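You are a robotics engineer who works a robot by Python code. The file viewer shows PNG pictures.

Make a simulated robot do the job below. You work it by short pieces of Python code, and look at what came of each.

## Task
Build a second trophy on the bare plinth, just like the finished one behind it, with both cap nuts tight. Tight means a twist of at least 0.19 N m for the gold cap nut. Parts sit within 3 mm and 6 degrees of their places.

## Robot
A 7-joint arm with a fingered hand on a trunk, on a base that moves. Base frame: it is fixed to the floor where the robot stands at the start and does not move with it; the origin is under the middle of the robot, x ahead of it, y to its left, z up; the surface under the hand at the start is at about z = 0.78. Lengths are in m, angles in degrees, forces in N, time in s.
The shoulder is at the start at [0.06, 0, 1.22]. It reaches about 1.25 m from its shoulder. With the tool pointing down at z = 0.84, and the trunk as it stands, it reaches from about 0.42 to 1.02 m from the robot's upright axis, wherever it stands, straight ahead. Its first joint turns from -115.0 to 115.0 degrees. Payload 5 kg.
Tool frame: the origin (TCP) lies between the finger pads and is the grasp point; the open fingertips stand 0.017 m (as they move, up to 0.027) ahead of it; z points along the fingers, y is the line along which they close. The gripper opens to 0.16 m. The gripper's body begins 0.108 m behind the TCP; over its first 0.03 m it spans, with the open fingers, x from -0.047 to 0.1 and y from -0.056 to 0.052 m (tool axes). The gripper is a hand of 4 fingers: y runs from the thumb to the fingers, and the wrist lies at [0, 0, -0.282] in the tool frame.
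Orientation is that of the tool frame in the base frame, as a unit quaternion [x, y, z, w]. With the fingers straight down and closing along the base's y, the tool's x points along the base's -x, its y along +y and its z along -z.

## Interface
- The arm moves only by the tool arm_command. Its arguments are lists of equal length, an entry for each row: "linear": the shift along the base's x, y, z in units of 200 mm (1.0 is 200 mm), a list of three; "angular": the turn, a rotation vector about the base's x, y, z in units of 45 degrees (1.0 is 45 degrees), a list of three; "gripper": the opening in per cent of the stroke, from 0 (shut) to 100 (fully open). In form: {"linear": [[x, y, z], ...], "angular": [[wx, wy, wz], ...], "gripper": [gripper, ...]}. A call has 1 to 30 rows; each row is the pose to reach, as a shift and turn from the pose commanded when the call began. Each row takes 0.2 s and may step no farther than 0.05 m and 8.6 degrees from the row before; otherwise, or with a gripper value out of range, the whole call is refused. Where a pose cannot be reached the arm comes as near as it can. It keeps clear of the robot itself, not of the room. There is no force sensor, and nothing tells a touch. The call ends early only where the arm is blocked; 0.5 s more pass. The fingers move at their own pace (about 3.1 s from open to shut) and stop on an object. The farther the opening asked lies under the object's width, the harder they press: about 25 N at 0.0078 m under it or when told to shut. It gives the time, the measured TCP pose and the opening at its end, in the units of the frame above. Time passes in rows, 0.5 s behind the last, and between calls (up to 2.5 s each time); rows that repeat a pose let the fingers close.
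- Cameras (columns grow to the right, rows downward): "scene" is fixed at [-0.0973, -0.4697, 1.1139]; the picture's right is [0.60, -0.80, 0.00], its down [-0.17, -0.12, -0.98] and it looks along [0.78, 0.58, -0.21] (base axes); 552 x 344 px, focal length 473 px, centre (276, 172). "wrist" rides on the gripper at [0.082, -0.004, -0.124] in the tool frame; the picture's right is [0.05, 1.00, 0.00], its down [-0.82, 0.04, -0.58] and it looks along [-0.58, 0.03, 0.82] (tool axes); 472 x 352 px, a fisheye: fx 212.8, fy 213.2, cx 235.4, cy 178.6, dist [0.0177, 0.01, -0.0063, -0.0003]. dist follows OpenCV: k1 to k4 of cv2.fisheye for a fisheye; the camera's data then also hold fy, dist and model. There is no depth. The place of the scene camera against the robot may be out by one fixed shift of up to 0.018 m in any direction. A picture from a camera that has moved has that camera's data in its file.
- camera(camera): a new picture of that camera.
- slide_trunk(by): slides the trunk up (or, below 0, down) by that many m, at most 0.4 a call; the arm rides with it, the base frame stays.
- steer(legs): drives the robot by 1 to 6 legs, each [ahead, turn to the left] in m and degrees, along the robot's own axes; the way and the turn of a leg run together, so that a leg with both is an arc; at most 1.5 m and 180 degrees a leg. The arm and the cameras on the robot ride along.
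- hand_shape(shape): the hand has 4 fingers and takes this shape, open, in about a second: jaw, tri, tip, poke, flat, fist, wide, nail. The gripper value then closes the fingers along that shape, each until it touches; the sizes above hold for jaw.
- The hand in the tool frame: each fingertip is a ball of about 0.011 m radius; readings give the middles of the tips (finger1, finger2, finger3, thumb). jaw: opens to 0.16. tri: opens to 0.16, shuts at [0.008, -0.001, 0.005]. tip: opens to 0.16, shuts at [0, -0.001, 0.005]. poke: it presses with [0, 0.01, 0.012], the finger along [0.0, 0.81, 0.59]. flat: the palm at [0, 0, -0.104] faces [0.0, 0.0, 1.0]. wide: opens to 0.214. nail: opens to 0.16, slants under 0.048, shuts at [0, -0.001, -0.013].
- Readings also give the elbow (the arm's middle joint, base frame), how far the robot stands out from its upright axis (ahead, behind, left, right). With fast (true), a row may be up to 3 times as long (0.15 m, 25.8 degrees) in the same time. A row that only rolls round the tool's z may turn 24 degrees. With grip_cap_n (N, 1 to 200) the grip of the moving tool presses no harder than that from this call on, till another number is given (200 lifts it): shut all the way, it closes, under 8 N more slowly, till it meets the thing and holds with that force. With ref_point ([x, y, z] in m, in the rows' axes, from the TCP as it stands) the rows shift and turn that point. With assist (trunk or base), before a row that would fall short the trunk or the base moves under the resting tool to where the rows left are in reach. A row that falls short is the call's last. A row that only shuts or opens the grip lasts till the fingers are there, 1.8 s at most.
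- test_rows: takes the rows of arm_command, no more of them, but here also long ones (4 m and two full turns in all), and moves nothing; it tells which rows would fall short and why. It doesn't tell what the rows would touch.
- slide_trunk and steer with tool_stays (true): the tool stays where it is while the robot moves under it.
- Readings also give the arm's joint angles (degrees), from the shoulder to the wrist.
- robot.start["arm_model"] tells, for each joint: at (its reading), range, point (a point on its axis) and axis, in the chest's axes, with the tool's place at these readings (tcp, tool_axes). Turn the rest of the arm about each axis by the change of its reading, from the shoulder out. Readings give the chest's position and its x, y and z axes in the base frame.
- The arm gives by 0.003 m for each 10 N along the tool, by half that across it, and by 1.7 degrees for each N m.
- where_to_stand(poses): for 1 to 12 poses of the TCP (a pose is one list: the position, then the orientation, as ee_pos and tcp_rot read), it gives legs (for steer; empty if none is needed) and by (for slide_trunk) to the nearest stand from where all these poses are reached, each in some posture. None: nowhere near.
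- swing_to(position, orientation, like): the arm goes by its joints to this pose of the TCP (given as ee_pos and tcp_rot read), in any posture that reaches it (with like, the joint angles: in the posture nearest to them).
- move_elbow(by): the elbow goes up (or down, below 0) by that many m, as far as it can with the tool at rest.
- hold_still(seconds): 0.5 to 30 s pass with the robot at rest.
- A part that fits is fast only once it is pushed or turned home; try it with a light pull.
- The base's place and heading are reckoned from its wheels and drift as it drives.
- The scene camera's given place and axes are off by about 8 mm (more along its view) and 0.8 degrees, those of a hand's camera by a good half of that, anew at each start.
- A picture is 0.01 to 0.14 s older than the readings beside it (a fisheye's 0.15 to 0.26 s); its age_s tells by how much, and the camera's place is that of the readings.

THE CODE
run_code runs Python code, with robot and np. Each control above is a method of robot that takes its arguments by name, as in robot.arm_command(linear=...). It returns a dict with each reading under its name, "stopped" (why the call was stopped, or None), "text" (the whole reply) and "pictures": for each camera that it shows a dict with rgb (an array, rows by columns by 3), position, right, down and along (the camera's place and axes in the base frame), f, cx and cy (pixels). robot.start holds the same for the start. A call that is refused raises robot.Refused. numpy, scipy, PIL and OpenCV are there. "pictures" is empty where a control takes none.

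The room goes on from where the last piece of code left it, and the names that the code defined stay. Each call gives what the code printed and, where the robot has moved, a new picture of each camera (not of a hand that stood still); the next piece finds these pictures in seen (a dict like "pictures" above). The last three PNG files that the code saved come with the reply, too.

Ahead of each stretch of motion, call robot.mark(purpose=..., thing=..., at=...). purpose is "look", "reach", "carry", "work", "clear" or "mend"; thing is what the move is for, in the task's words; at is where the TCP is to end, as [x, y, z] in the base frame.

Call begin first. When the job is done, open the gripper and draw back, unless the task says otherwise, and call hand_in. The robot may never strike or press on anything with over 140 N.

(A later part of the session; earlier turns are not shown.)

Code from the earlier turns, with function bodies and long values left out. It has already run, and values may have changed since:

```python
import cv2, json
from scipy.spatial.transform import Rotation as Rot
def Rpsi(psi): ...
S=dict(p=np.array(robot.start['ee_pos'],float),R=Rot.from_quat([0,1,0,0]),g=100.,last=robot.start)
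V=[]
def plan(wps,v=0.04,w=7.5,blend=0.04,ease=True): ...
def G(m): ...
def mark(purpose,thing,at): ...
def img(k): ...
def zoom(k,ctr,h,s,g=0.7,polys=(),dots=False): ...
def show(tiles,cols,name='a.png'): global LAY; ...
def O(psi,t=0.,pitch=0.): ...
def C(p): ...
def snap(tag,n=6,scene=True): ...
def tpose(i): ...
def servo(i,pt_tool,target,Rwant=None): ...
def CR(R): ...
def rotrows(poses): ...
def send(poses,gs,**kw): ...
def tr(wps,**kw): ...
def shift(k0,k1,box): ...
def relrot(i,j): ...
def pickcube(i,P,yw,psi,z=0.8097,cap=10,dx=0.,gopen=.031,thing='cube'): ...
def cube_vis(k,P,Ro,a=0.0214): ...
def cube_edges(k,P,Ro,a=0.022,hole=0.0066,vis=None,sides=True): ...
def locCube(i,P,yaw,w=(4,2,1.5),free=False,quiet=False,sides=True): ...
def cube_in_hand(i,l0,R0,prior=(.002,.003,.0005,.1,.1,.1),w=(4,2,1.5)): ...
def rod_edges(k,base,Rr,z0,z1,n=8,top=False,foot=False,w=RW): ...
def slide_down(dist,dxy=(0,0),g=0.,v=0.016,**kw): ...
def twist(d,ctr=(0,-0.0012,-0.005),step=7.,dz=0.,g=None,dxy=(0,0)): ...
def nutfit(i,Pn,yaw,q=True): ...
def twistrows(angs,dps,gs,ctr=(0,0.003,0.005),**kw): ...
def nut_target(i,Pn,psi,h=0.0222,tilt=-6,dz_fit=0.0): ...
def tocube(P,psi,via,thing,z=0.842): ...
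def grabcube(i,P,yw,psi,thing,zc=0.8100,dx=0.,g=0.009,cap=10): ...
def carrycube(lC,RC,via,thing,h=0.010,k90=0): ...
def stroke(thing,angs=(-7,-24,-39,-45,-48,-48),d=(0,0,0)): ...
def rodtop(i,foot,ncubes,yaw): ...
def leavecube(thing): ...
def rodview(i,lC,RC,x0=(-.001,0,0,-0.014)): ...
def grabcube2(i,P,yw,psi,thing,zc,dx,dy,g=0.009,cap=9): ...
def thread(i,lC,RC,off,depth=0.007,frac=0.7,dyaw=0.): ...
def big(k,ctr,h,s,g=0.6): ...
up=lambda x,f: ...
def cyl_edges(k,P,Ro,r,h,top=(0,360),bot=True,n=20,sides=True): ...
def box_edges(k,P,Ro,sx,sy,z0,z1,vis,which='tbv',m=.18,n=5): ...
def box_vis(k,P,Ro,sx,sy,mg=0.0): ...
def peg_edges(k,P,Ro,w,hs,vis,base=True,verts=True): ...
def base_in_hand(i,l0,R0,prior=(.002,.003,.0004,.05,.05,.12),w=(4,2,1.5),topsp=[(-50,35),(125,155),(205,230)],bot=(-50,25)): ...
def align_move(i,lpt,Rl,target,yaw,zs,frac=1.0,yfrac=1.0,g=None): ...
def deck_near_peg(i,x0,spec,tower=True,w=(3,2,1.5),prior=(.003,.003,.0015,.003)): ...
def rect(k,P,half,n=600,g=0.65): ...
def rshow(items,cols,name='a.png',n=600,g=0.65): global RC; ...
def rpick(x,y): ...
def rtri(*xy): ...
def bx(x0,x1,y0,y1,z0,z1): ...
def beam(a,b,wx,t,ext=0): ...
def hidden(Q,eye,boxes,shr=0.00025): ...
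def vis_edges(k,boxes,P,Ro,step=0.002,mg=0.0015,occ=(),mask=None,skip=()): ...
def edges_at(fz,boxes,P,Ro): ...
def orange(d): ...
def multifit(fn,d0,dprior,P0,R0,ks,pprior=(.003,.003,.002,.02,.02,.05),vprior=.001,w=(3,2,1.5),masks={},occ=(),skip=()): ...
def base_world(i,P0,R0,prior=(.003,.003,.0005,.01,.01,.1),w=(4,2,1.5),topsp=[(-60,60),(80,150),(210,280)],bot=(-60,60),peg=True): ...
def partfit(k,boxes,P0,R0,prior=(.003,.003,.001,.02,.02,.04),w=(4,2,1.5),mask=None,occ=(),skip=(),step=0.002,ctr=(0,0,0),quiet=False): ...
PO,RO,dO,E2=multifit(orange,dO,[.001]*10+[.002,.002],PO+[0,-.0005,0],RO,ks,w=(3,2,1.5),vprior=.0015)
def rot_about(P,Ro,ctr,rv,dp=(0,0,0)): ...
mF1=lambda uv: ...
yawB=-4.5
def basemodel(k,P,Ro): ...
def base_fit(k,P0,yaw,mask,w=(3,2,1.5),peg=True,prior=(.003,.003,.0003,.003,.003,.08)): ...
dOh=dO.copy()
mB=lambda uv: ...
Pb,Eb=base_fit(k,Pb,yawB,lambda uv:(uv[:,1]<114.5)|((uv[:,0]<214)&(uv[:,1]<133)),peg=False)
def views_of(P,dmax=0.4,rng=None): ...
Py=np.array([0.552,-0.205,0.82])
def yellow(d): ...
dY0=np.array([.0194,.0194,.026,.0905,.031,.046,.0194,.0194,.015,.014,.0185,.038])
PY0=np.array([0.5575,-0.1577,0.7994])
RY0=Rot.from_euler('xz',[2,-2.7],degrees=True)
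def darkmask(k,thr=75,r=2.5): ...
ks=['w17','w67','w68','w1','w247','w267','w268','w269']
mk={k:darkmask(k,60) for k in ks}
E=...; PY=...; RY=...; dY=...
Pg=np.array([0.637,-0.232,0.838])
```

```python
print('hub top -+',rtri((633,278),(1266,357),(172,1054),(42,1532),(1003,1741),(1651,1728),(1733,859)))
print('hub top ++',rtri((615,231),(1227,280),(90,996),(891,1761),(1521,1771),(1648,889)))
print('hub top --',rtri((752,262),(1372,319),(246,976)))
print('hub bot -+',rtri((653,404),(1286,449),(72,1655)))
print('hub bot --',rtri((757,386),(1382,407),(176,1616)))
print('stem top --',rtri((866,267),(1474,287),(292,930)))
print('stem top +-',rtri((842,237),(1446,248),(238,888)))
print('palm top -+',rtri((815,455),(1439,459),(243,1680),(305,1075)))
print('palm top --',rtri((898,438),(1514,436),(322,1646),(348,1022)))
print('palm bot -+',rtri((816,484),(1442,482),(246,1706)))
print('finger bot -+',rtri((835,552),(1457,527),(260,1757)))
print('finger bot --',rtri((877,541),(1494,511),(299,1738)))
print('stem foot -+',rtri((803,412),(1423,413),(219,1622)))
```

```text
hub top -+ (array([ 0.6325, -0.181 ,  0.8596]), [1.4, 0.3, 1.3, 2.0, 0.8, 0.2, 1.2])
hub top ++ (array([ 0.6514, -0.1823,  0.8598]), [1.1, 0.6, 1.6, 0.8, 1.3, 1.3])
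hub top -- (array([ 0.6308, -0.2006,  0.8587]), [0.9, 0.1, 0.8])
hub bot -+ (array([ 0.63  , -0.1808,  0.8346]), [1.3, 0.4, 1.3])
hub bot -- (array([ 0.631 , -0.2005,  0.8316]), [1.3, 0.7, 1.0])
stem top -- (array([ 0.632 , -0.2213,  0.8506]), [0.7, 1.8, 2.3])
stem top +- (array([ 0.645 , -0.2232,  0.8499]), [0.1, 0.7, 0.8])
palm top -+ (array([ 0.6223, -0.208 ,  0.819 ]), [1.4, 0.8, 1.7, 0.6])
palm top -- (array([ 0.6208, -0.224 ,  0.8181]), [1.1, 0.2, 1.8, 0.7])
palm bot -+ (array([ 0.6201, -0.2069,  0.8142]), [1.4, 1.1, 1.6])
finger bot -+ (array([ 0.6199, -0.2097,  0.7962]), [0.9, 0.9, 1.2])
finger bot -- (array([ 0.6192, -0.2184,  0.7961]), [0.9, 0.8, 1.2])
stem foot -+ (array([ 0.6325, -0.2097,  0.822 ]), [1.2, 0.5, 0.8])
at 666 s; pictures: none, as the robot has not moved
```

```python
def grey(d):
    sx,sy,h1,oy,st,zt,zp,px,py,pt,fy,fl=d
    return [bx(-sx/2,sx/2,-sy/2,sy/2,0,h1),bx(-st/2,st/2,-oy-st/2,-oy+st/2,zp,zt),bx(-px/2,px/2,-oy-py/2,-oy+py/2,zp-pt,zp),
            bx(-px/2+.001,-px/2+.005,-oy-fy/2,-oy+fy/2,zp-pt-fl,zp-pt),bx(px/2-.005,px/2-.001,-oy-fy/2,-oy+fy/2,zp-pt-fl,zp-pt),dict(bx(-st/2+.0005,st/2-.0005,-oy+st/2,-sy/2,zt-.012,zt),noedge=True)]
dG0=np.array([.0196,.0196,.0257,.0255,.0135,.018,-.012,.040,.016,.006,.009,.017])
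PG0=np.array([0.6413,-0.1912,0.8335]); RG0=Rot.from_euler('xz',[2,-2.7],degrees=True)
ks=['w16','w17','w1','w247','w248','w267','w268','w68']
mk={k:darkmask(k,45) for k in ks}
post=[bx(-.009,.009,-.009,.009,-.045,-.0003)]
dpr=[.0005,.0005,.0007,.002,.001,.002,.002,.002,.002,.001,.001,.002]
PG,RG,dG,E=multifit(grey,dG0,dpr,PG0,RG0,ks[:-1],masks=mk,vprior=.0015,w=(3,2),occ=post)
PG,RG,dG,E=multifit(grey,dG,dpr,PG,RG,ks[:-1],masks=mk,vprior=.0015,w=(2,1.5),occ=post)
rshow([(k,Pg+[0,.025,0],0.05,E[k]) for k in ['w16','w17','w1','w247','w248','w267']],3)
```

```text
P [ 0.6415 -0.1907  0.8321] rot [ 1.9 -0.3 -2.3] d [ 20.   19.8  26.6  25.7  13.5  18.2 -11.4  40.9  17.3   7.3   9.7  18.7]
{'w16': [-0.2, 1.3, 0.2], 'w17': [0.2, -0.2, -0.1], 'w1': [0.0, 0.5, 0.3], 'w247': [1.1, -1.4, -1.1], 'w248': [-1.6, -0.4, 0.6], 'w267': [0.3, -0.4, 0.1], 'w268': [0.2, 0.8, -0.7]}
P [ 0.642  -0.1909  0.8312] rot [ 1.8 -0.3 -2.2] d [ 20.1  19.9  26.8  25.8  13.6  18.2 -11.5  41.1  17.4   7.4   9.6  18.8]
{'w16': [0.5, 1.1, 0.2], 'w17': [0.3, -0.2, -0.2], 'w1': [-0.1, 0.3, 0.3], 'w247': [1.2, -1.4, -1.1], 'w248': [-1.4, -0.4, 0.8], 'w267': [-0.2, -0.3, 0.0], 'w268': [-0.3, 0.8, -0.5]}
at 666 s; pictures: a.png
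```

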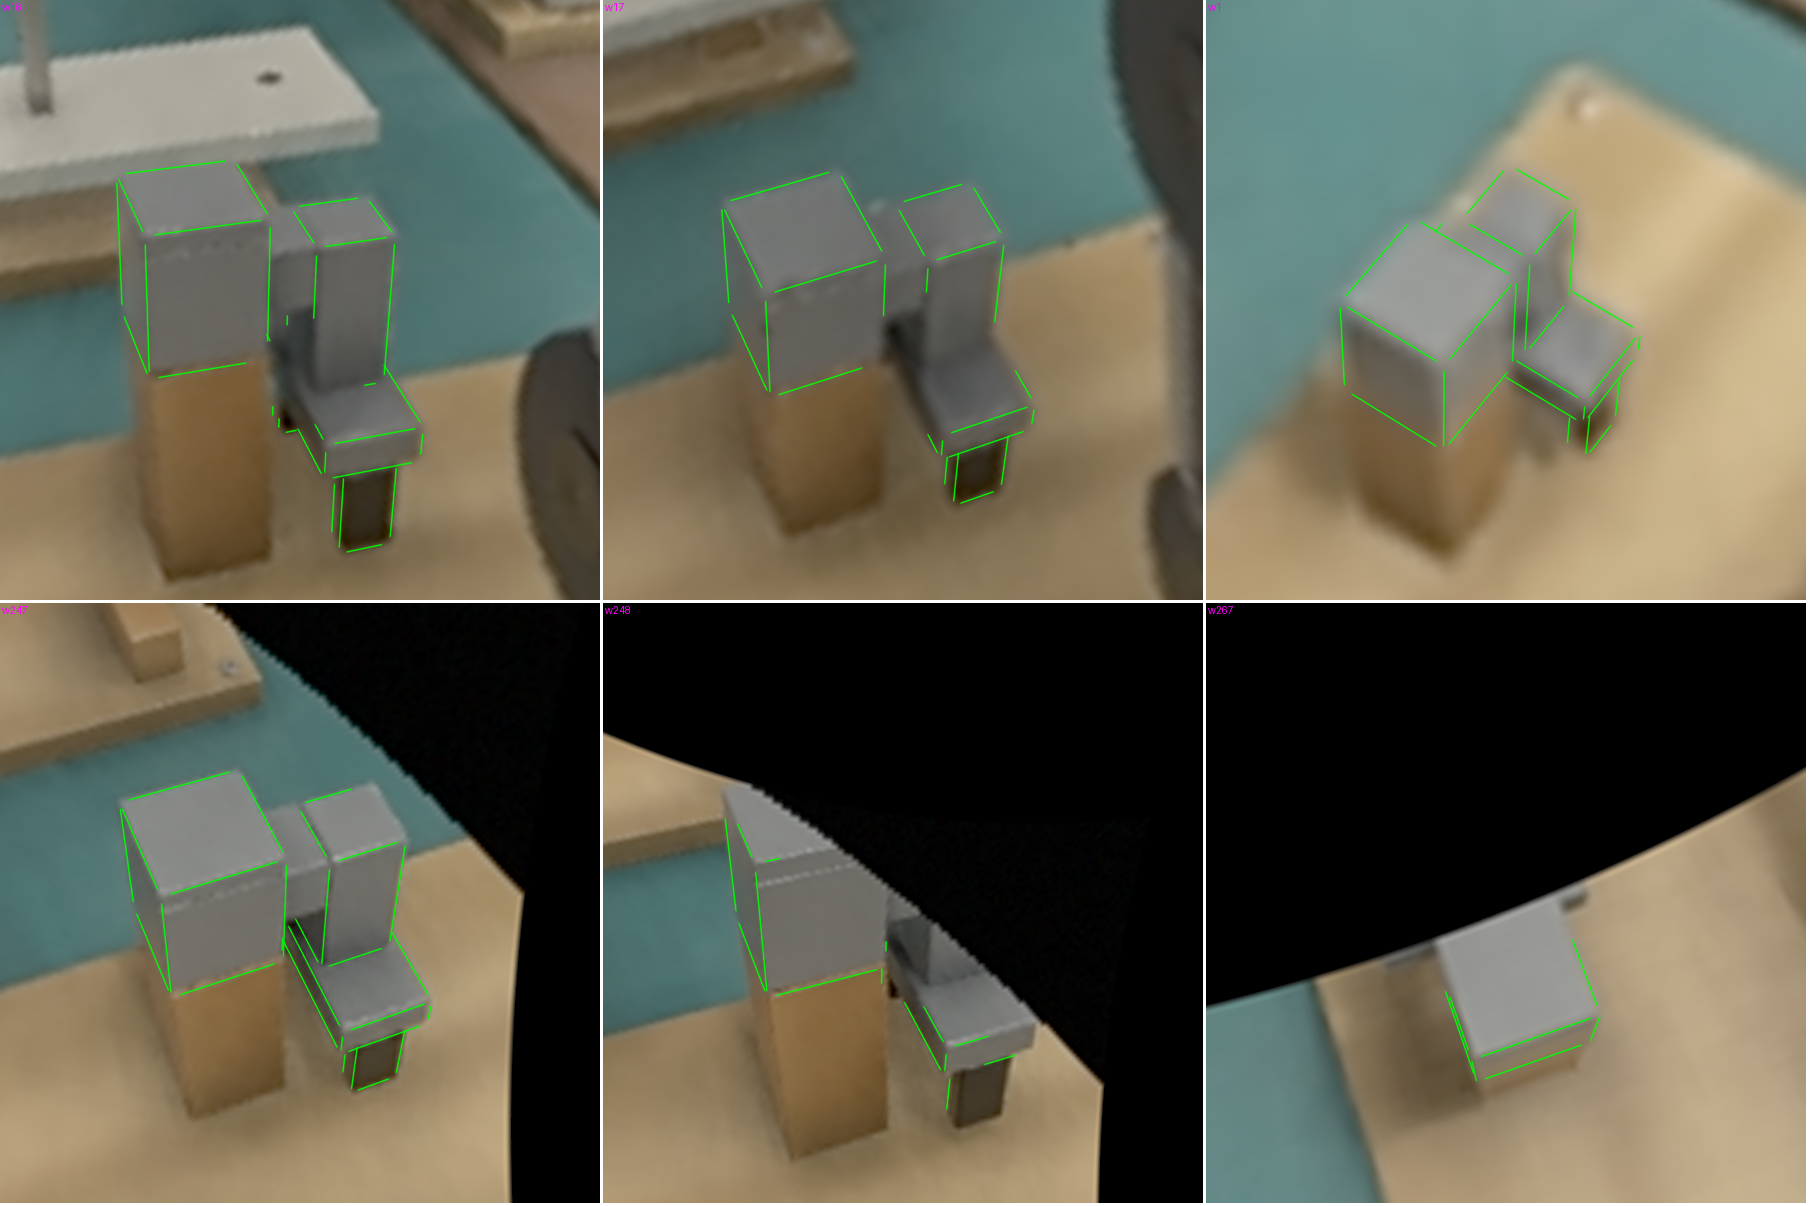

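```python
P_=S['p'].copy(); R_=S['R']
mark('clear','orange link',[0.937,0.381,1.085])
send([(P_+[0,0,z],R_) for z in (.001,.0025,.004,.012,.035,.06,.08,.088,.088)],[G(.018),G(.028),G(.038),G(.042),G(.042),G(.042),G(.042),G(.042),G(.042)])
v=snap('orange left',8,True); i=len(V)-1; k='w%d'%i
Pb,Eb=base_fit(k,Pb,yawB,lambda uv:uv[:,1]>0,peg=False)
P4,R4,E=partfit(k,orange(dOh),Pb+[0,0,.0256],Rot.from_euler('xz',[-3,-4.5],degrees=True),prior=(.0007,.0007,.0003,.04,.04,.05),w=(5,3,1.5))
fz=vis_edges('s%d'%i,orange(dOh),P4,R4)
show([zoom(k,P4+[0,.012,.05],55,8,0.6,E+Eb),zoom('s%d'%i,P4+[0,0,.03],30,14.6,0.7,edges_at(fz,orange(dOh),P4,R4),dots=True)[:876,:876]],2,'a.png')
```

```text
V274 orange left: tp=[0.9357 0.382  1.0868] cam-cmd=[4.  3.2 1.1] read-cmd=[3.9 4.  0.3] dR=[-0.1  -0.16  0.33] op=0.0417 J=[0.0, 72.7, 59.0, 62.0, -55.9, 71.9, -124.7]
   tips=[[30.3, 31.9, 5.9], [-0.4, 32.4, 5.9], [-29.3, 32.1, 5.3], [0.7, -32.6, 4.1]]
edgefit rms 0.87 x [-0.0005  0.0014  0.0003 -0.0012  0.0001 -0.    ] sd [0.0001 0.0002 0.0003 0.0029 0.0029 0.08  ]
base [0.9338 0.3691 0.9225] yaw -4.5
edgefit rms 1.06 x [ 0.0003 -0.0004  0.0004  0.0309 -0.0125  0.0058] sd [0.0001 0.0001 0.0003 0.0027 0.0023 0.0045]
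at [0.9341 0.3687 0.9485] [-1.2 -0.6 -4.2]
at 668 s; pictures: scene, wrist, a.png
```

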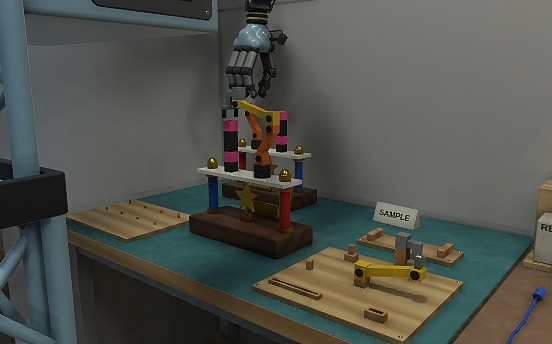

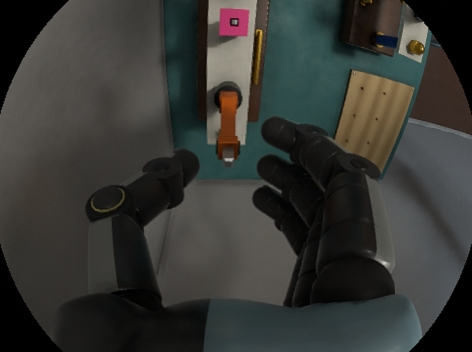

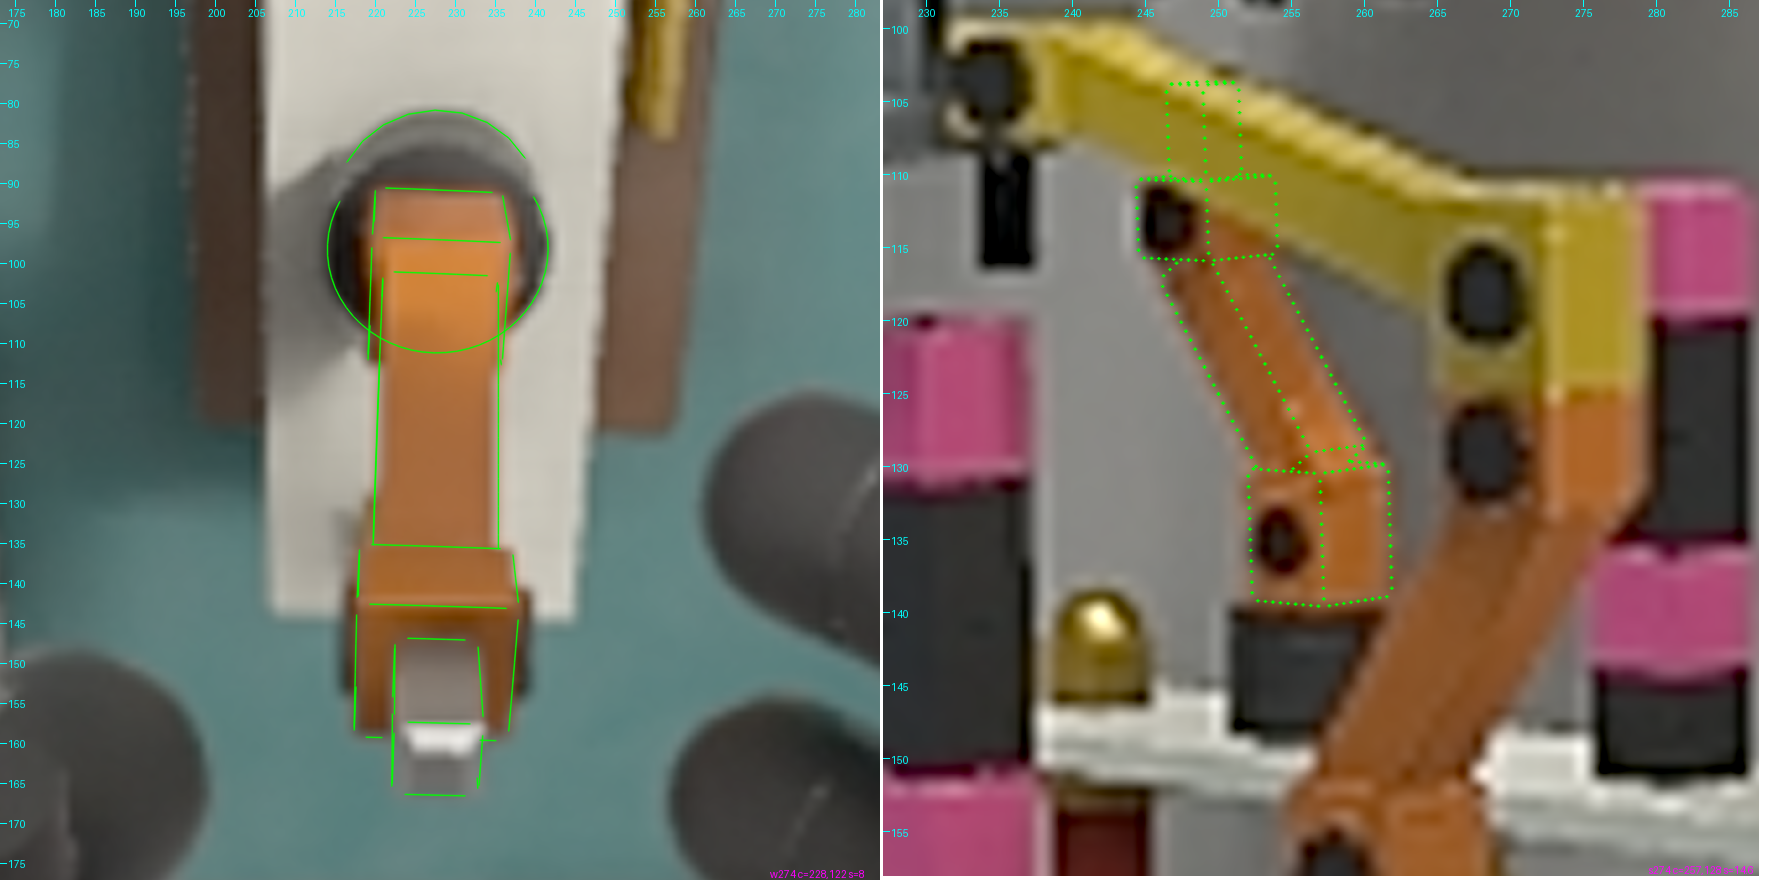

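```python
POs,ROs=P4.copy(),R4
slopeY=np.degrees(np.arctan2(dY[11]-dY[10],dY[3]-.01)); print(slopeY)
RrelY=Rpsi(-90)*Rot.from_euler('y',-slopeY,degrees=True)*Rot.from_euler('x',-4.5,degrees=True)
gY=np.array([0,-.0457,(dY[10]+dY[11])/2]); pinch=np.array([0,.001,.005])
RgY=RY*RrelY; PgY=PY+RY.apply(gY)-RgY.apply(pinch); print(PgY,RgY.as_matrix().round(2))
wps=[([0.875,0.32,1.115],CR(O(62,0)),None),([0.82,0.12,1.11],CR(O(15,0,-4)),None),([0.76,-0.07,1.07],CR(O(-35,-2,-8)),None),([0.60,-0.19,0.97],CR(Rot.from_euler('z',8,degrees=True)*RgY),G(.038)),(C(PgY+[0,0,.095]),CR(RgY),None),(C(PgY+[0,0,.062]),None,None)]
print(tr(wps,w=8))
mark('reach','yellow link',PgY)
ps,gs=plan(wps,w=8); print(len(ps)); send(ps+[ps[-1]],gs+[gs[-1]])
v=snap('over yellow',8,True); i=len(V)-1; k='w%d'%i
fz=vis_edges(k,yellow(dY),PY,RY)
show([zoom(k,PY+[0,-.045,.03],75,6,0.7,edges_at(fz,yellow(dY),PY,RY))],1,'a.png')
```

```text
16.21322820471601
[ 0.5547 -0.2018  0.8292] [[ 0.04  1.    0.07]
 [ 0.97 -0.02 -0.24]
 [-0.24  0.08 -0.97]]
every row is in reach (25 rows)
25
V275 over yellow: tp=[ 0.5532 -0.2     0.8911] cam-cmd=[ 2.5  3.4 -0.6] read-cmd=[ 2.2  4.7 -0.7] dR=[ 0.23  0.22 -0.04] op=0.0388 J=[-15.4, 62.0, -34.9, 135.5, -46.0, -23.3, 44.7]
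   tips=[[29.8, 30.0, 6.0], [-0.2, 30.5, 5.8], [-29.2, 30.3, 6.2], [0.7, -32.6, 4.1]]
at 674 s; pictures: scene, wrist, a.png
```

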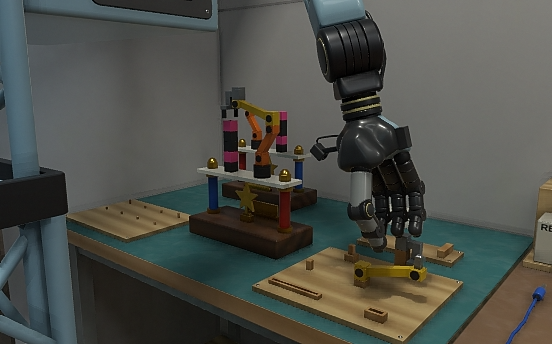

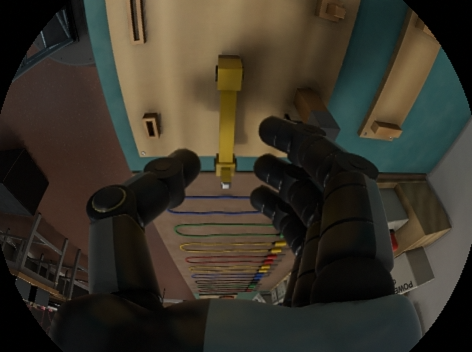

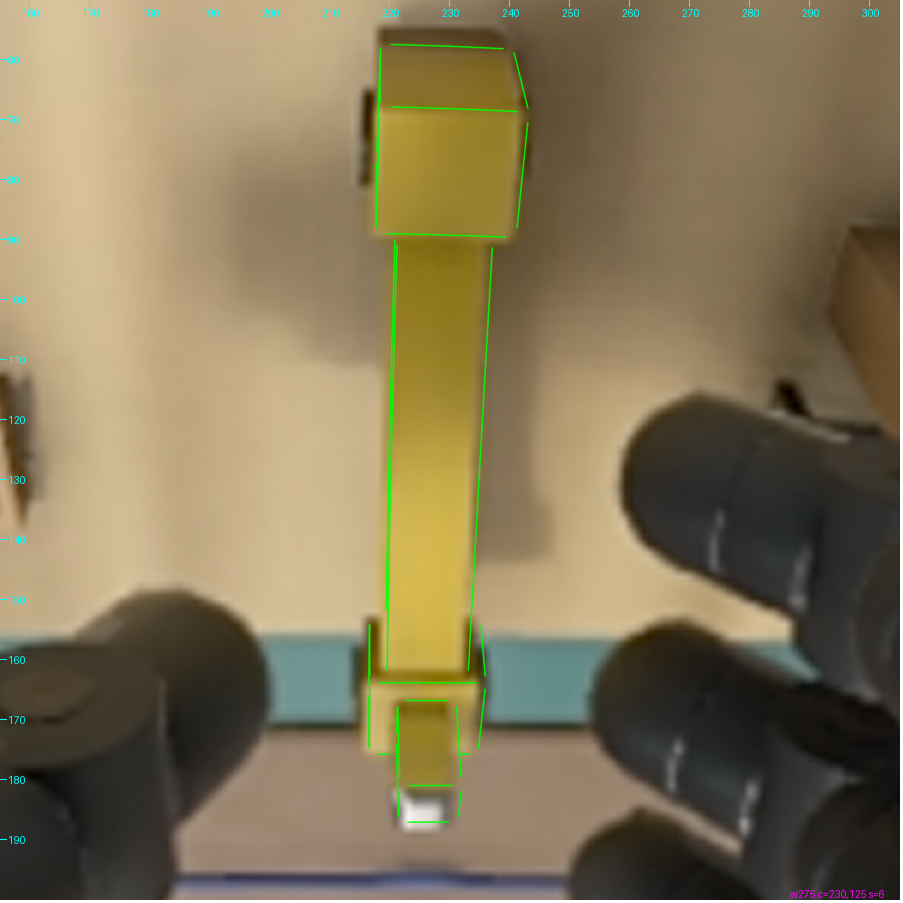

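```python
dYh=dY.copy(); dYh[0]=.0194; dYh[1]=.0194
P1,R1,E=partfit('w275',yellow(dYh),PY,RY,prior=(.002,.002,.0007,.01,.01,.03),w=(2.5,2,1.5),ctr=gY)
pc,Rc=servo(275,pinch,P1+R1.apply(gY),RY*RrelY); print(pc-S['p'],(Rc*S['R'].inv()).as_rotvec(degrees=True))
pc+= [-.0005,0,0]
ps,gs=plan([(np.r_[pc[:2],pc[2]+.04],Rc,G(.036)),(pc+[0,0,.012],None,G(.032)),(pc,None,G(.026))],v=0.02)
send(ps+[ps[-1]],gs+[G(.026)])
v=snap('at yellow',8,False); i=len(V)-1; k='w%d'%i
P1,R1,E=partfit(k,yellow(dYh),P1,R1,prior=(.002,.002,.002,.005,.01,.02),w=(4,2,1.5),ctr=gY)
p,R=tpose(i); print('grip point in tool',R.inv().apply(P1+R1.apply(gY)-p)*1000,(R.inv()*R1*RrelY).as_rotvec(degrees=True))
show([zoom(k,(230,160),90,5,0.7,E)],1,'a.png')
```

```text
edgefit rms 0.85 x [-0.001   0.0001  0.0007  0.0151 -0.0039 -0.0028] sd [0.     0.0001 0.0002 0.0033 0.0026 0.0009]
at [ 0.5573 -0.1559  0.8009] [ 3.1 -0.2 -2.6]
[ 0.0005 -0.0017 -0.0612] [-0.3255 -0.4214  0.2859]
V276 at yellow: tp=[ 0.5531 -0.2055  0.829 ] cam-cmd=[ 2.3 -0.5 -1.6] read-cmd=[3.6 1.3 0.3] dR=[ 0.03  0.48 -0.39] op=0.0275 J=[-15.7, 71.0, -33.7, 131.4, -39.6, -27.5, 43.1]
   tips=[[29.5, 23.9, 6.0], [0.5, 23.3, 6.3], [-29.8, 23.7, 6.2], [0.2, -24.1, 3.6]]
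edgefit rms 1.16 x [ 0.0001 -0.0001 -0.0002 -0.0022  0.0006 -0.0009] sd [0.     0.0001 0.0001 0.0019 0.0023 0.0009]
at [ 0.5574 -0.1561  0.8006] [ 2.9 -0.1 -2.7]
grip point in tool [3.4144 1.7289 3.3192] [-0.4273  0.9613  0.0378]
at 676 s; pictures: scene, wrist, a.png
```

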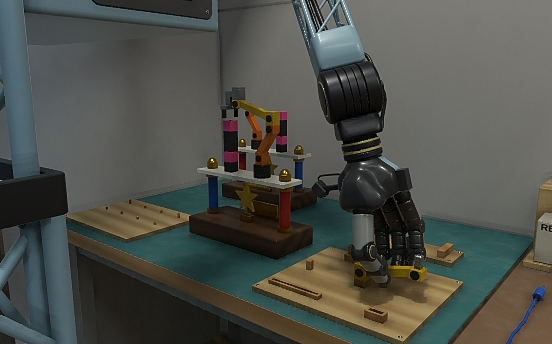

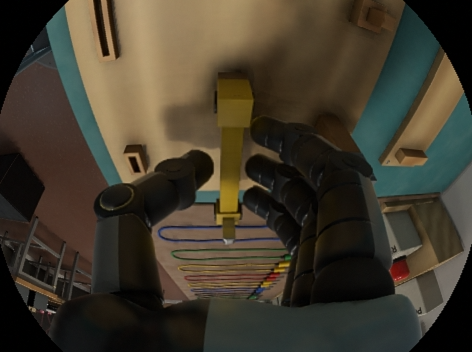

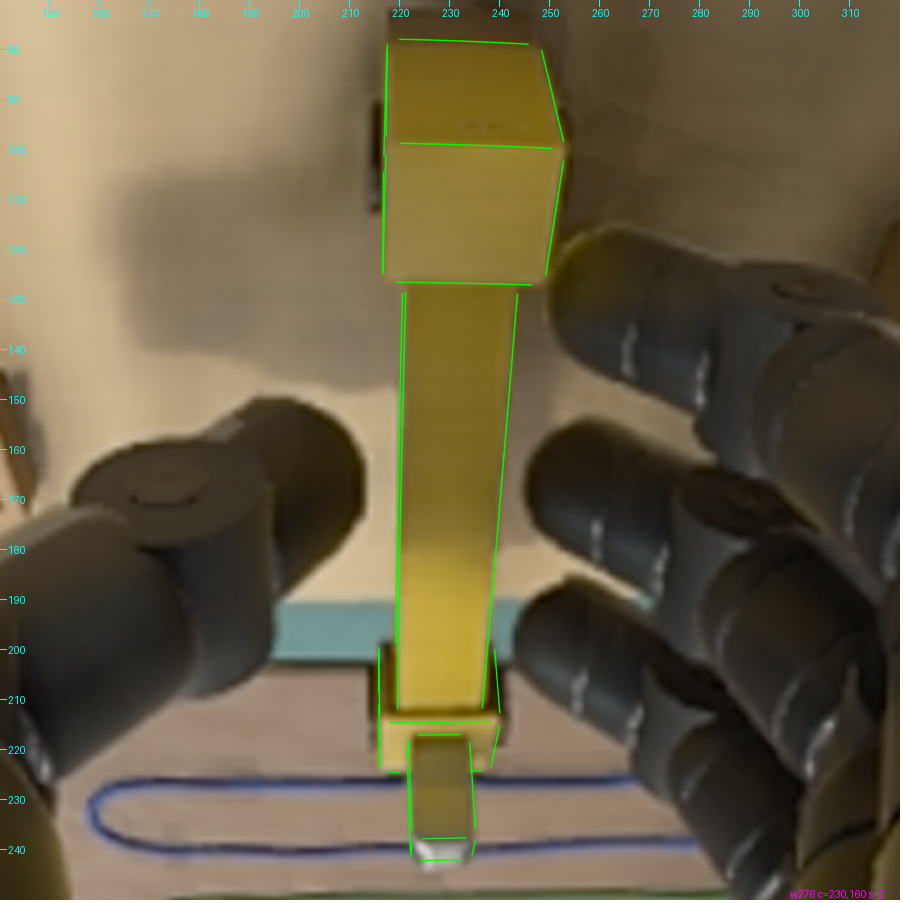

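```python
d_=R.apply([.0026,.0005,-.0012]); P_=S['p'].copy(); R_=S['R']
send([(P_+d_*.6,R_),(P_+d_,R_),(P_+d_,R_)],[G(.024),G(.022),G(.002)],grip_cap_n=20)
send([(P_+d_,R_)],[G(.002)])
v=snap('yellow gripped',8,False); i=len(V)-1; k='w%d'%i
P1,R1,E=partfit(k,yellow(dYh),P1,R1,prior=(.002,.002,.002,.02,.03,.03),w=(4,2,1.5),ctr=gY)
p,R=tpose(i); print('grip point in tool',R.inv().apply(P1+R1.apply(gY)-p)*1000,(R.inv()*R1*RrelY).as_rotvec(degrees=True))
show([zoom(k,(230,160),90,5,0.7,E)],1,'a.png')
```

```text
V277 yellow gripped: tp=[ 0.5533 -0.2023  0.8307] cam-cmd=[ 2.  -0.1 -0.4] read-cmd=[ 1.5  1.2 -1.5] dR=[-0.01  0.45 -0.26] op=0.012 J=[-15.9, 71.0, -33.6, 131.4, -39.4, -27.4, 43.2]
   tips=[[30.0, 16.0, 5.9], [0.7, 15.1, 5.9], [-29.0, 15.5, 5.9], [-0.1, -17.4, 3.0]]
edgefit rms 1.04 x [-0.001   0.0012  0.0025 -0.0118 -0.0044 -0.0158] sd [0.     0.0001 0.0001 0.0021 0.0021 0.0008]
at [ 0.5573 -0.1553  0.8026] [ 2.3 -0.4 -3.6]
grip point in tool [1.263  0.677  3.0242] [-0.4244  0.2499  1.0452]
at 678 s; pictures: scene, wrist, a.png
```

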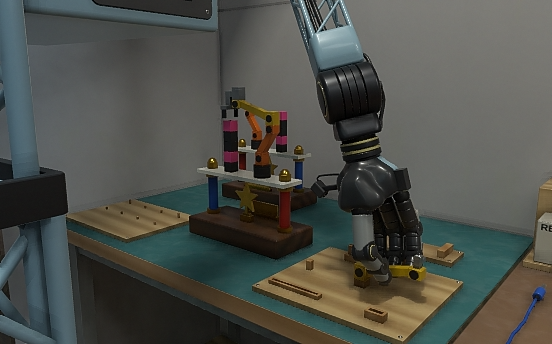

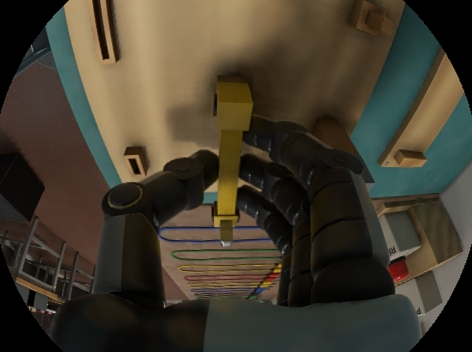

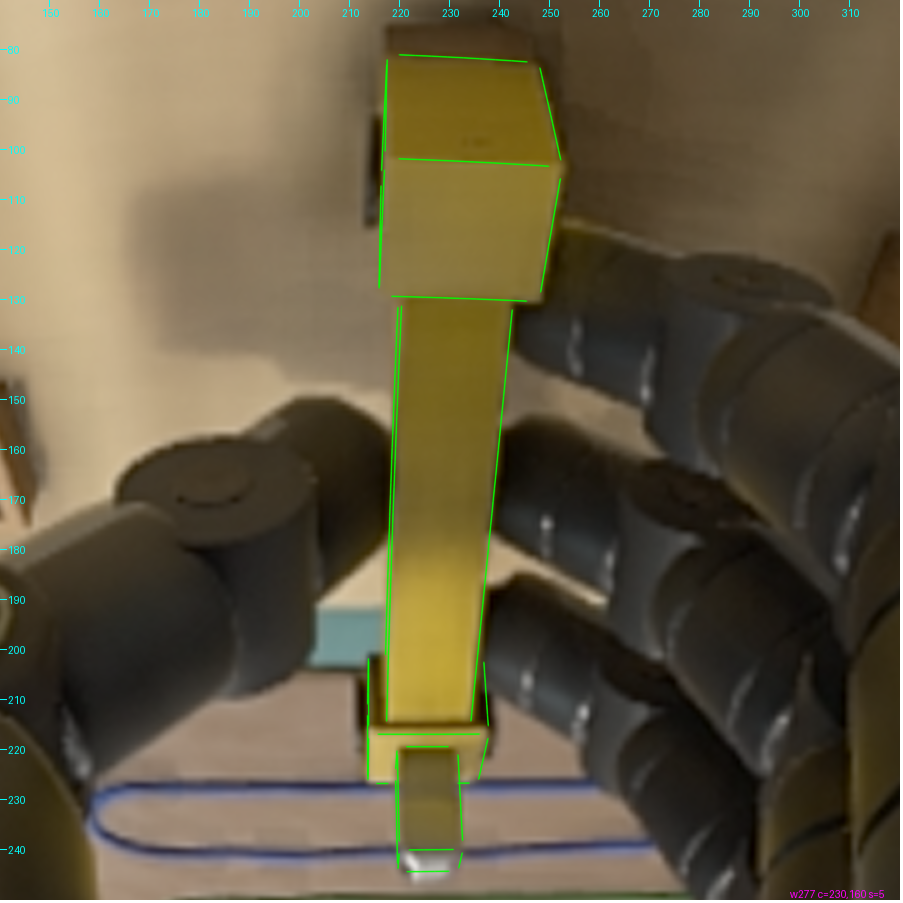

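```python
lY=R.inv().apply(P1-p); RlY=R.inv()*R1
mark('carry','yellow link',[0.931,0.351,1.058])
A=S['p']+S['R'].apply(lY+RlY.apply([0,0,.01])); la=lY+RlY.apply([0,0,.01]); rows=[]
for a_,z in ((-1.0,.001),(-1.8,.005),(-2,.012),(-2,.022),(-2,.034),(-2,.042),(-2,.043)):
    Rn=Rot.from_euler('x',a_,degrees=True)*S['R']; rows.append((A+[0,0,z]-Rn.apply(la),Rn))
send(rows,[G(.002)]*len(rows))
v=snap('yellow lifted',8,True); i=len(V)-1; k='w%d'%i
p,R=tpose(i); P1,R1,E=partfit(k,yellow(dYh),p+R.apply(lY),R*RlY,prior=(.002,.002,.002,.04,.06,.04),w=(5,3,1.5),ctr=gY)
print('grip point in tool',R.inv().apply(P1+R1.apply(gY)-p)*1000,(R.inv()*R1*RrelY).as_rotvec(degrees=True))
fz=vis_edges('s%d'%i,yellow(dYh),P1,R1)
show([zoom(k,(230,160),90,5,0.7,E),zoom('s%d'%i,P1+R1.apply(gY),45,10,0.7,edges_at(fz,yellow(dYh),P1,R1),dots=True)],2,'a.png')
```

```text
V278 yellow lifted: tp=[ 0.5547 -0.201   0.8754] cam-cmd=[ 3.5  0.5 -0.4] read-cmd=[ 3.1  1.3 -1.5] dR=[-0.02  0.35 -0.01] op=0.0116 J=[-18.4, 65.9, -35.8, 134.8, -40.6, -24.7, 43.2]
   tips=[[30.0, 16.0, 5.9], [0.7, 15.1, 5.9], [-29.0, 15.5, 5.9], [0.1, -16.2, 3.6]]
edgefit rms 1.13 x [ 0.0002 -0.0003 -0.0004 -0.0027  0.0042 -0.0037] sd [0.     0.0001 0.0001 0.0022 0.0024 0.001 ]
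at [ 0.5588 -0.1554  0.8451] [ 0.1 -0.4 -3.5]
grip point in tool [1.0464 0.822  3.4784] [-0.1444  0.0741  1.1721]
at 680 s; pictures: scene, wrist, a.png
```

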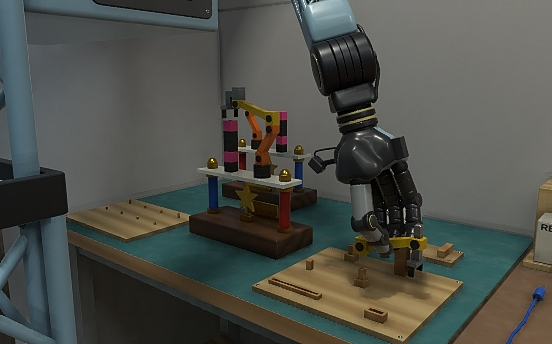

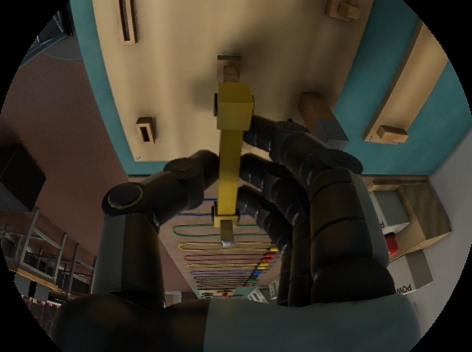

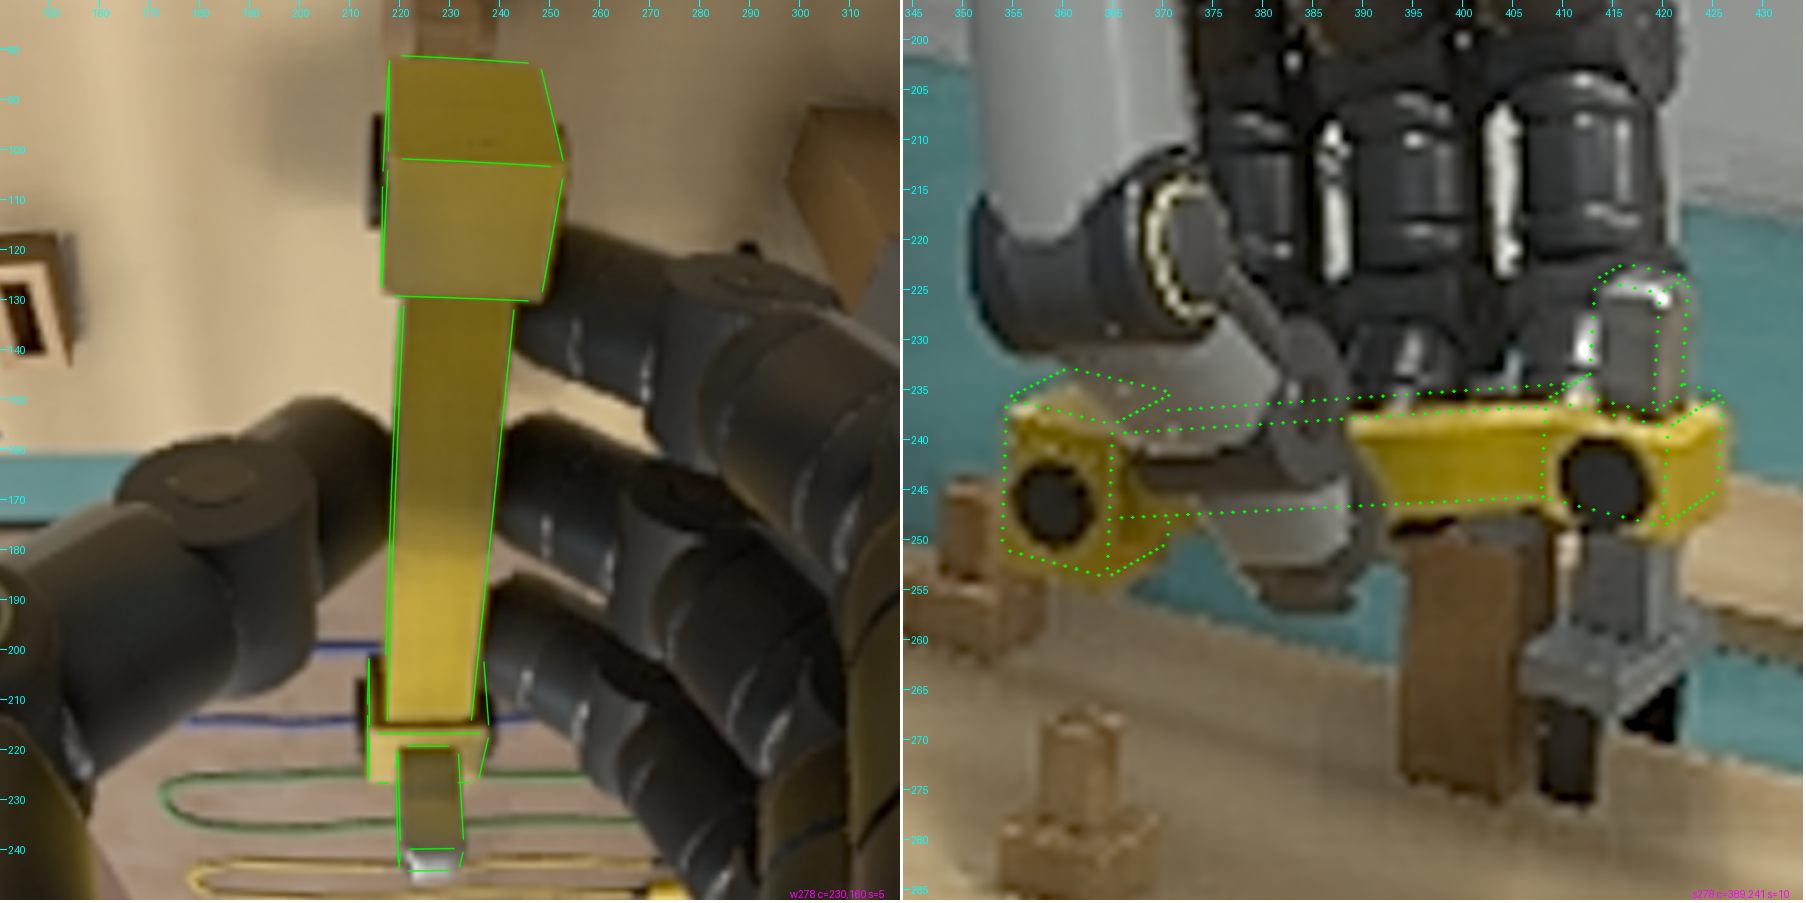

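```python
dYh=dY.copy(); dYh[0]=.01975; dYh[1]=.01975; dYh[6]=.01975; dYh[7]=.0195; dYh[8]=.0139
P1,R1,E=partfit(k,yellow(dYh),P1,R1,prior=(.002,.002,.002,.04,.06,.04),w=(2,1.5),ctr=gY)
lY=R.inv().apply(P1-p); RlY=R.inv()*R1; print(lY*1000)
TOPO=POs+ROs.apply([0,dO[3],dO[5]]); print(TOPO)
Rw=Rot.from_euler('xz',[-1.0,-4.2],degrees=True)*RlY.inv(); Pw=TOPO-Rw.apply(lY); print(Pw)
wps=[([0.59,-0.20,0.96],None,None),([0.79,-0.13,1.09],CR(Rw),None),([0.85,0.12,1.14],None,None),(C(Pw+[-.01,-.02,.085]),None,None),(C(Pw+[0,0,.05]),None,None)]
print(tr(wps,v=.035))
ps,gs=plan(wps,v=.035)
r=robot.test_rows(linear=[list(map(float,(p_-S['p'])/0.2)) for p_,R_ in ps[:30]],angular=rotrows(ps[:30]),gripper=[50]*len(ps[:30])); print(r['text'])
```

```text
edgefit rms 1.12 x [ 0.0001 -0.0009 -0.0012 -0.0022 -0.0019 -0.0002] sd [0.     0.0001 0.0001 0.0023 0.0024 0.001 ]
at [ 0.559  -0.1563  0.8438] [-0.  -0.5 -3.5]
[51.8888  0.9784 17.867 ]
[0.9354 0.3983 1.0291]
[0.931  0.3541 1.0614]
every row is in reach (26 rows)
every row is in reach
fingertips at the last pose, as now bent (base frame): [[0.947, 0.381, 1.098], [0.945, 0.352, 1.106], [0.943, 0.324, 1.115], [0.914, 0.354, 1.108]]
at 680 s; pictures: scene, wrist
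```

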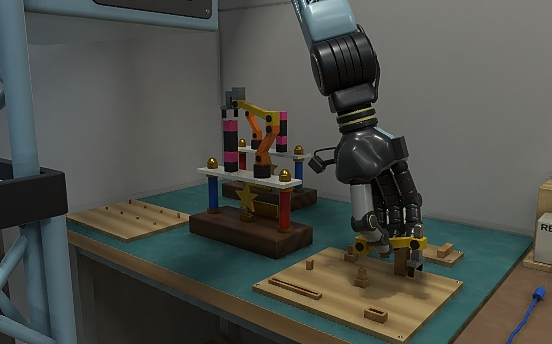

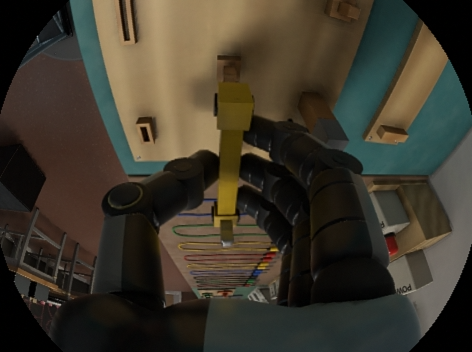

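```python
send(ps+[ps[-1]],gs+[gs[-1]])
v=snap('yellow over peg',8,True); i=len(V)-1; k='w%d'%i; print(S['last']['elbow'])
p,R=tpose(i); P1,R1,E=partfit(k,yellow(dYh),p+R.apply(lY),R*RlY,prior=(.002,.002,.002,.04,.06,.04),w=(3,2,1.5),ctr=gY)
print(R.inv().apply(P1-p)*1000)
def as_occ(boxes,P,Ro,P0,R0,grow=.001):
    return [dict(c=R0.inv().apply(P+Ro.apply(B['c'])-P0),h=B['h']+grow,R=R0.inv()*Ro*B['R']) for B in boxes]
fz=vis_edges(k,orange(dOh),POs,ROs,occ=as_occ(yellow(dYh),P1,R1,POs,ROs))
show([zoom(k,(230,140),110,4,0.7,E),zoom(k,(234,75),44,10,0.6,edges_at(fz,orange(dOh),POs,ROs),dots=True)],2,'a.png')
```

```text
V279 yellow over peg: tp=[0.9293 0.3546 1.1115] cam-cmd=[ 2.4  2.  -0.4] read-cmd=[2.3 2.8 0.9] dR=[0.12 0.36 0.22] op=0.0117 J=[-22.9, 60.7, 14.8, 59.4, -30.7, 70.7, 46.4]
   tips=[[30.0, 16.0, 5.9], [0.7, 15.1, 5.9], [-29.0, 15.5, 5.9], [0.1, -16.2, 3.6]]
[0.5742, 0.1863, 1.5647]
edgefit rms 1.22 x [-0.0001  0.0011  0.0009  0.0151  0.0146  0.0004] sd [0.     0.0002 0.0001 0.0025 0.0028 0.001 ]
at [0.9329 0.4004 1.0808] [-0.   1.5 -4.2]
[52.9103  0.4742 15.9455]
at 685 s; pictures: scene, wrist, a.png
```

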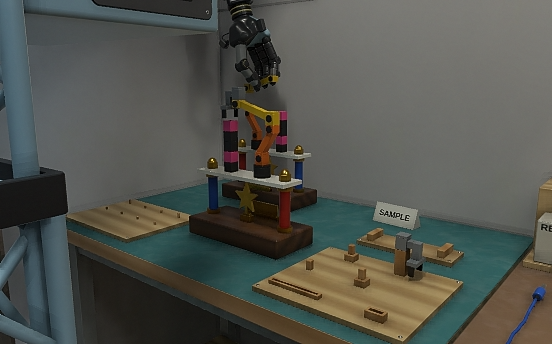

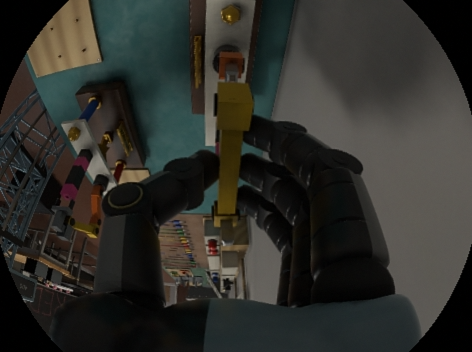

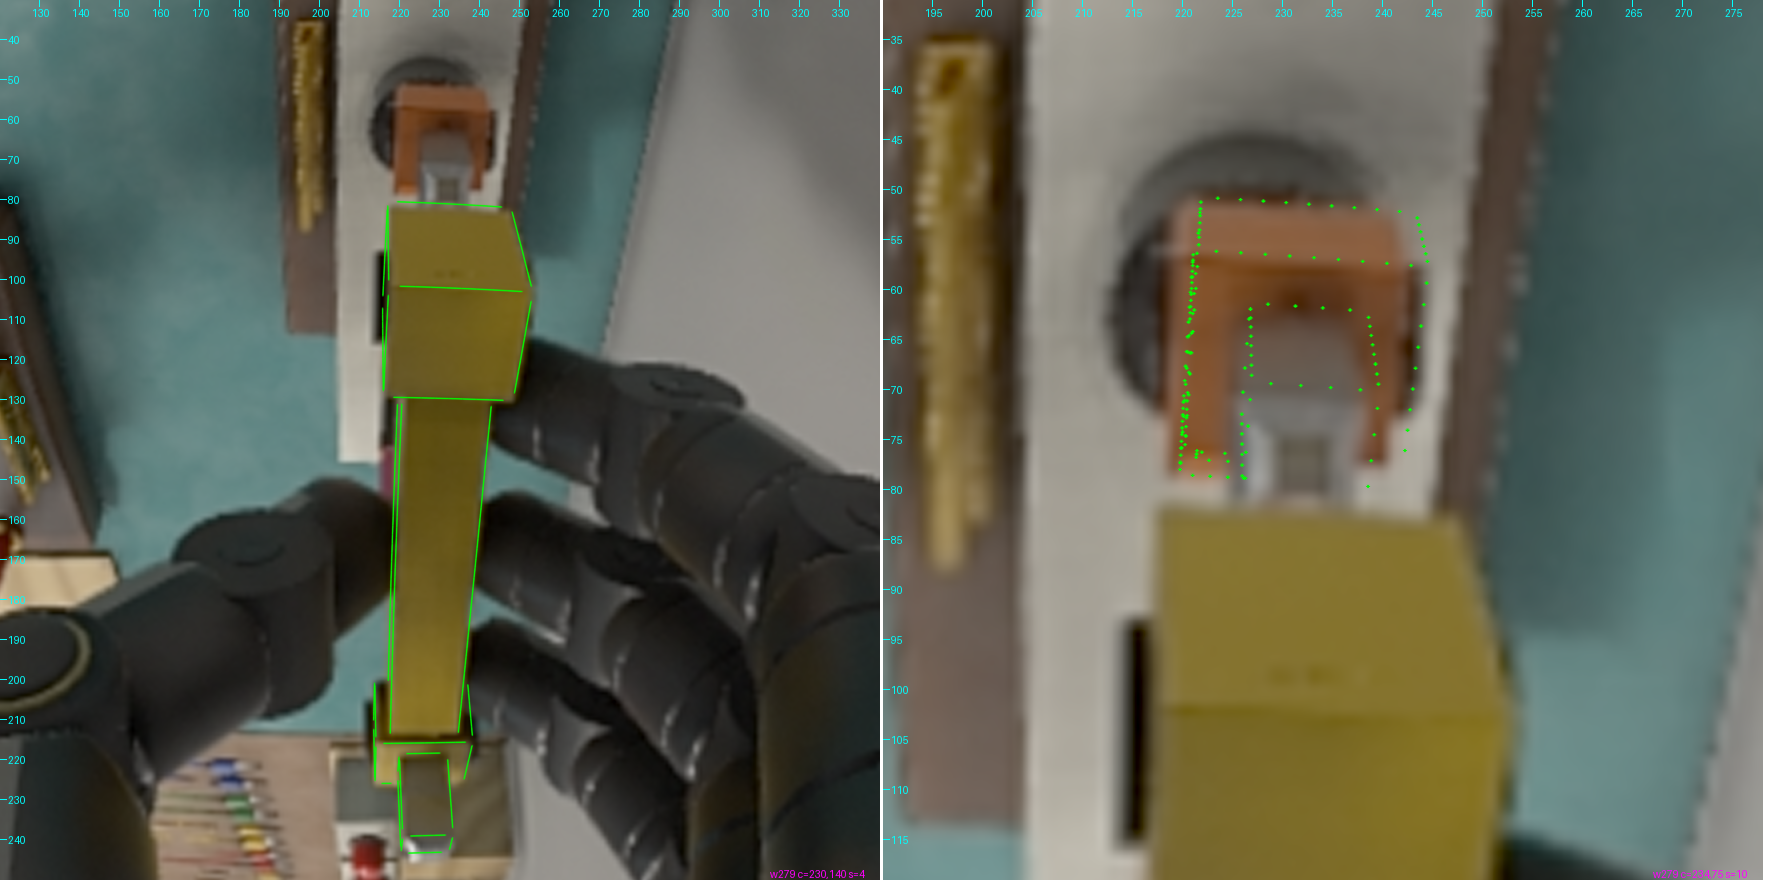

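```python
def stub(w=.0196,wy=.0196,h=.0153): return [bx(-w/2,w/2,-wy/2,wy/2,-h,0),bx(-.005,.005,-.005,.005,0,.0178)]
print(shift('w278','w279',(220,90,246,135)))
P1,R1=p+R.apply(lY),R*RlY
T1,RT,ET=partfit(k,stub(),TOPO+[-.001,0,0],ROs,prior=(.003,.003,.0005,.01,.01,.04),w=(2.5,2,1.5),occ=as_occ(yellow(dYh),P1,R1,TOPO,ROs),step=.0012)
print('off',(P1-T1)*1000,R1.as_euler('xyz',degrees=True))
show([zoom(k,(232,72),30,14,0.6,ET,dots=True)],1,'a.png')
```

```text
(array([-0.02,  1.07]), 0.4547)
edgefit rms 0.93 x [-0.0007 -0.0004  0.0008  0.0226  0.0288  0.028 ] sd [0.     0.0002 0.0004 0.0043 0.0028 0.0045]
at [0.9338 0.3979 1.0299] [ 0.   1.1 -2.6]
off [-0.2856  1.0172 49.3634] [-0.8259  0.5714 -4.2326]
at 685 s; pictures: a.png
```

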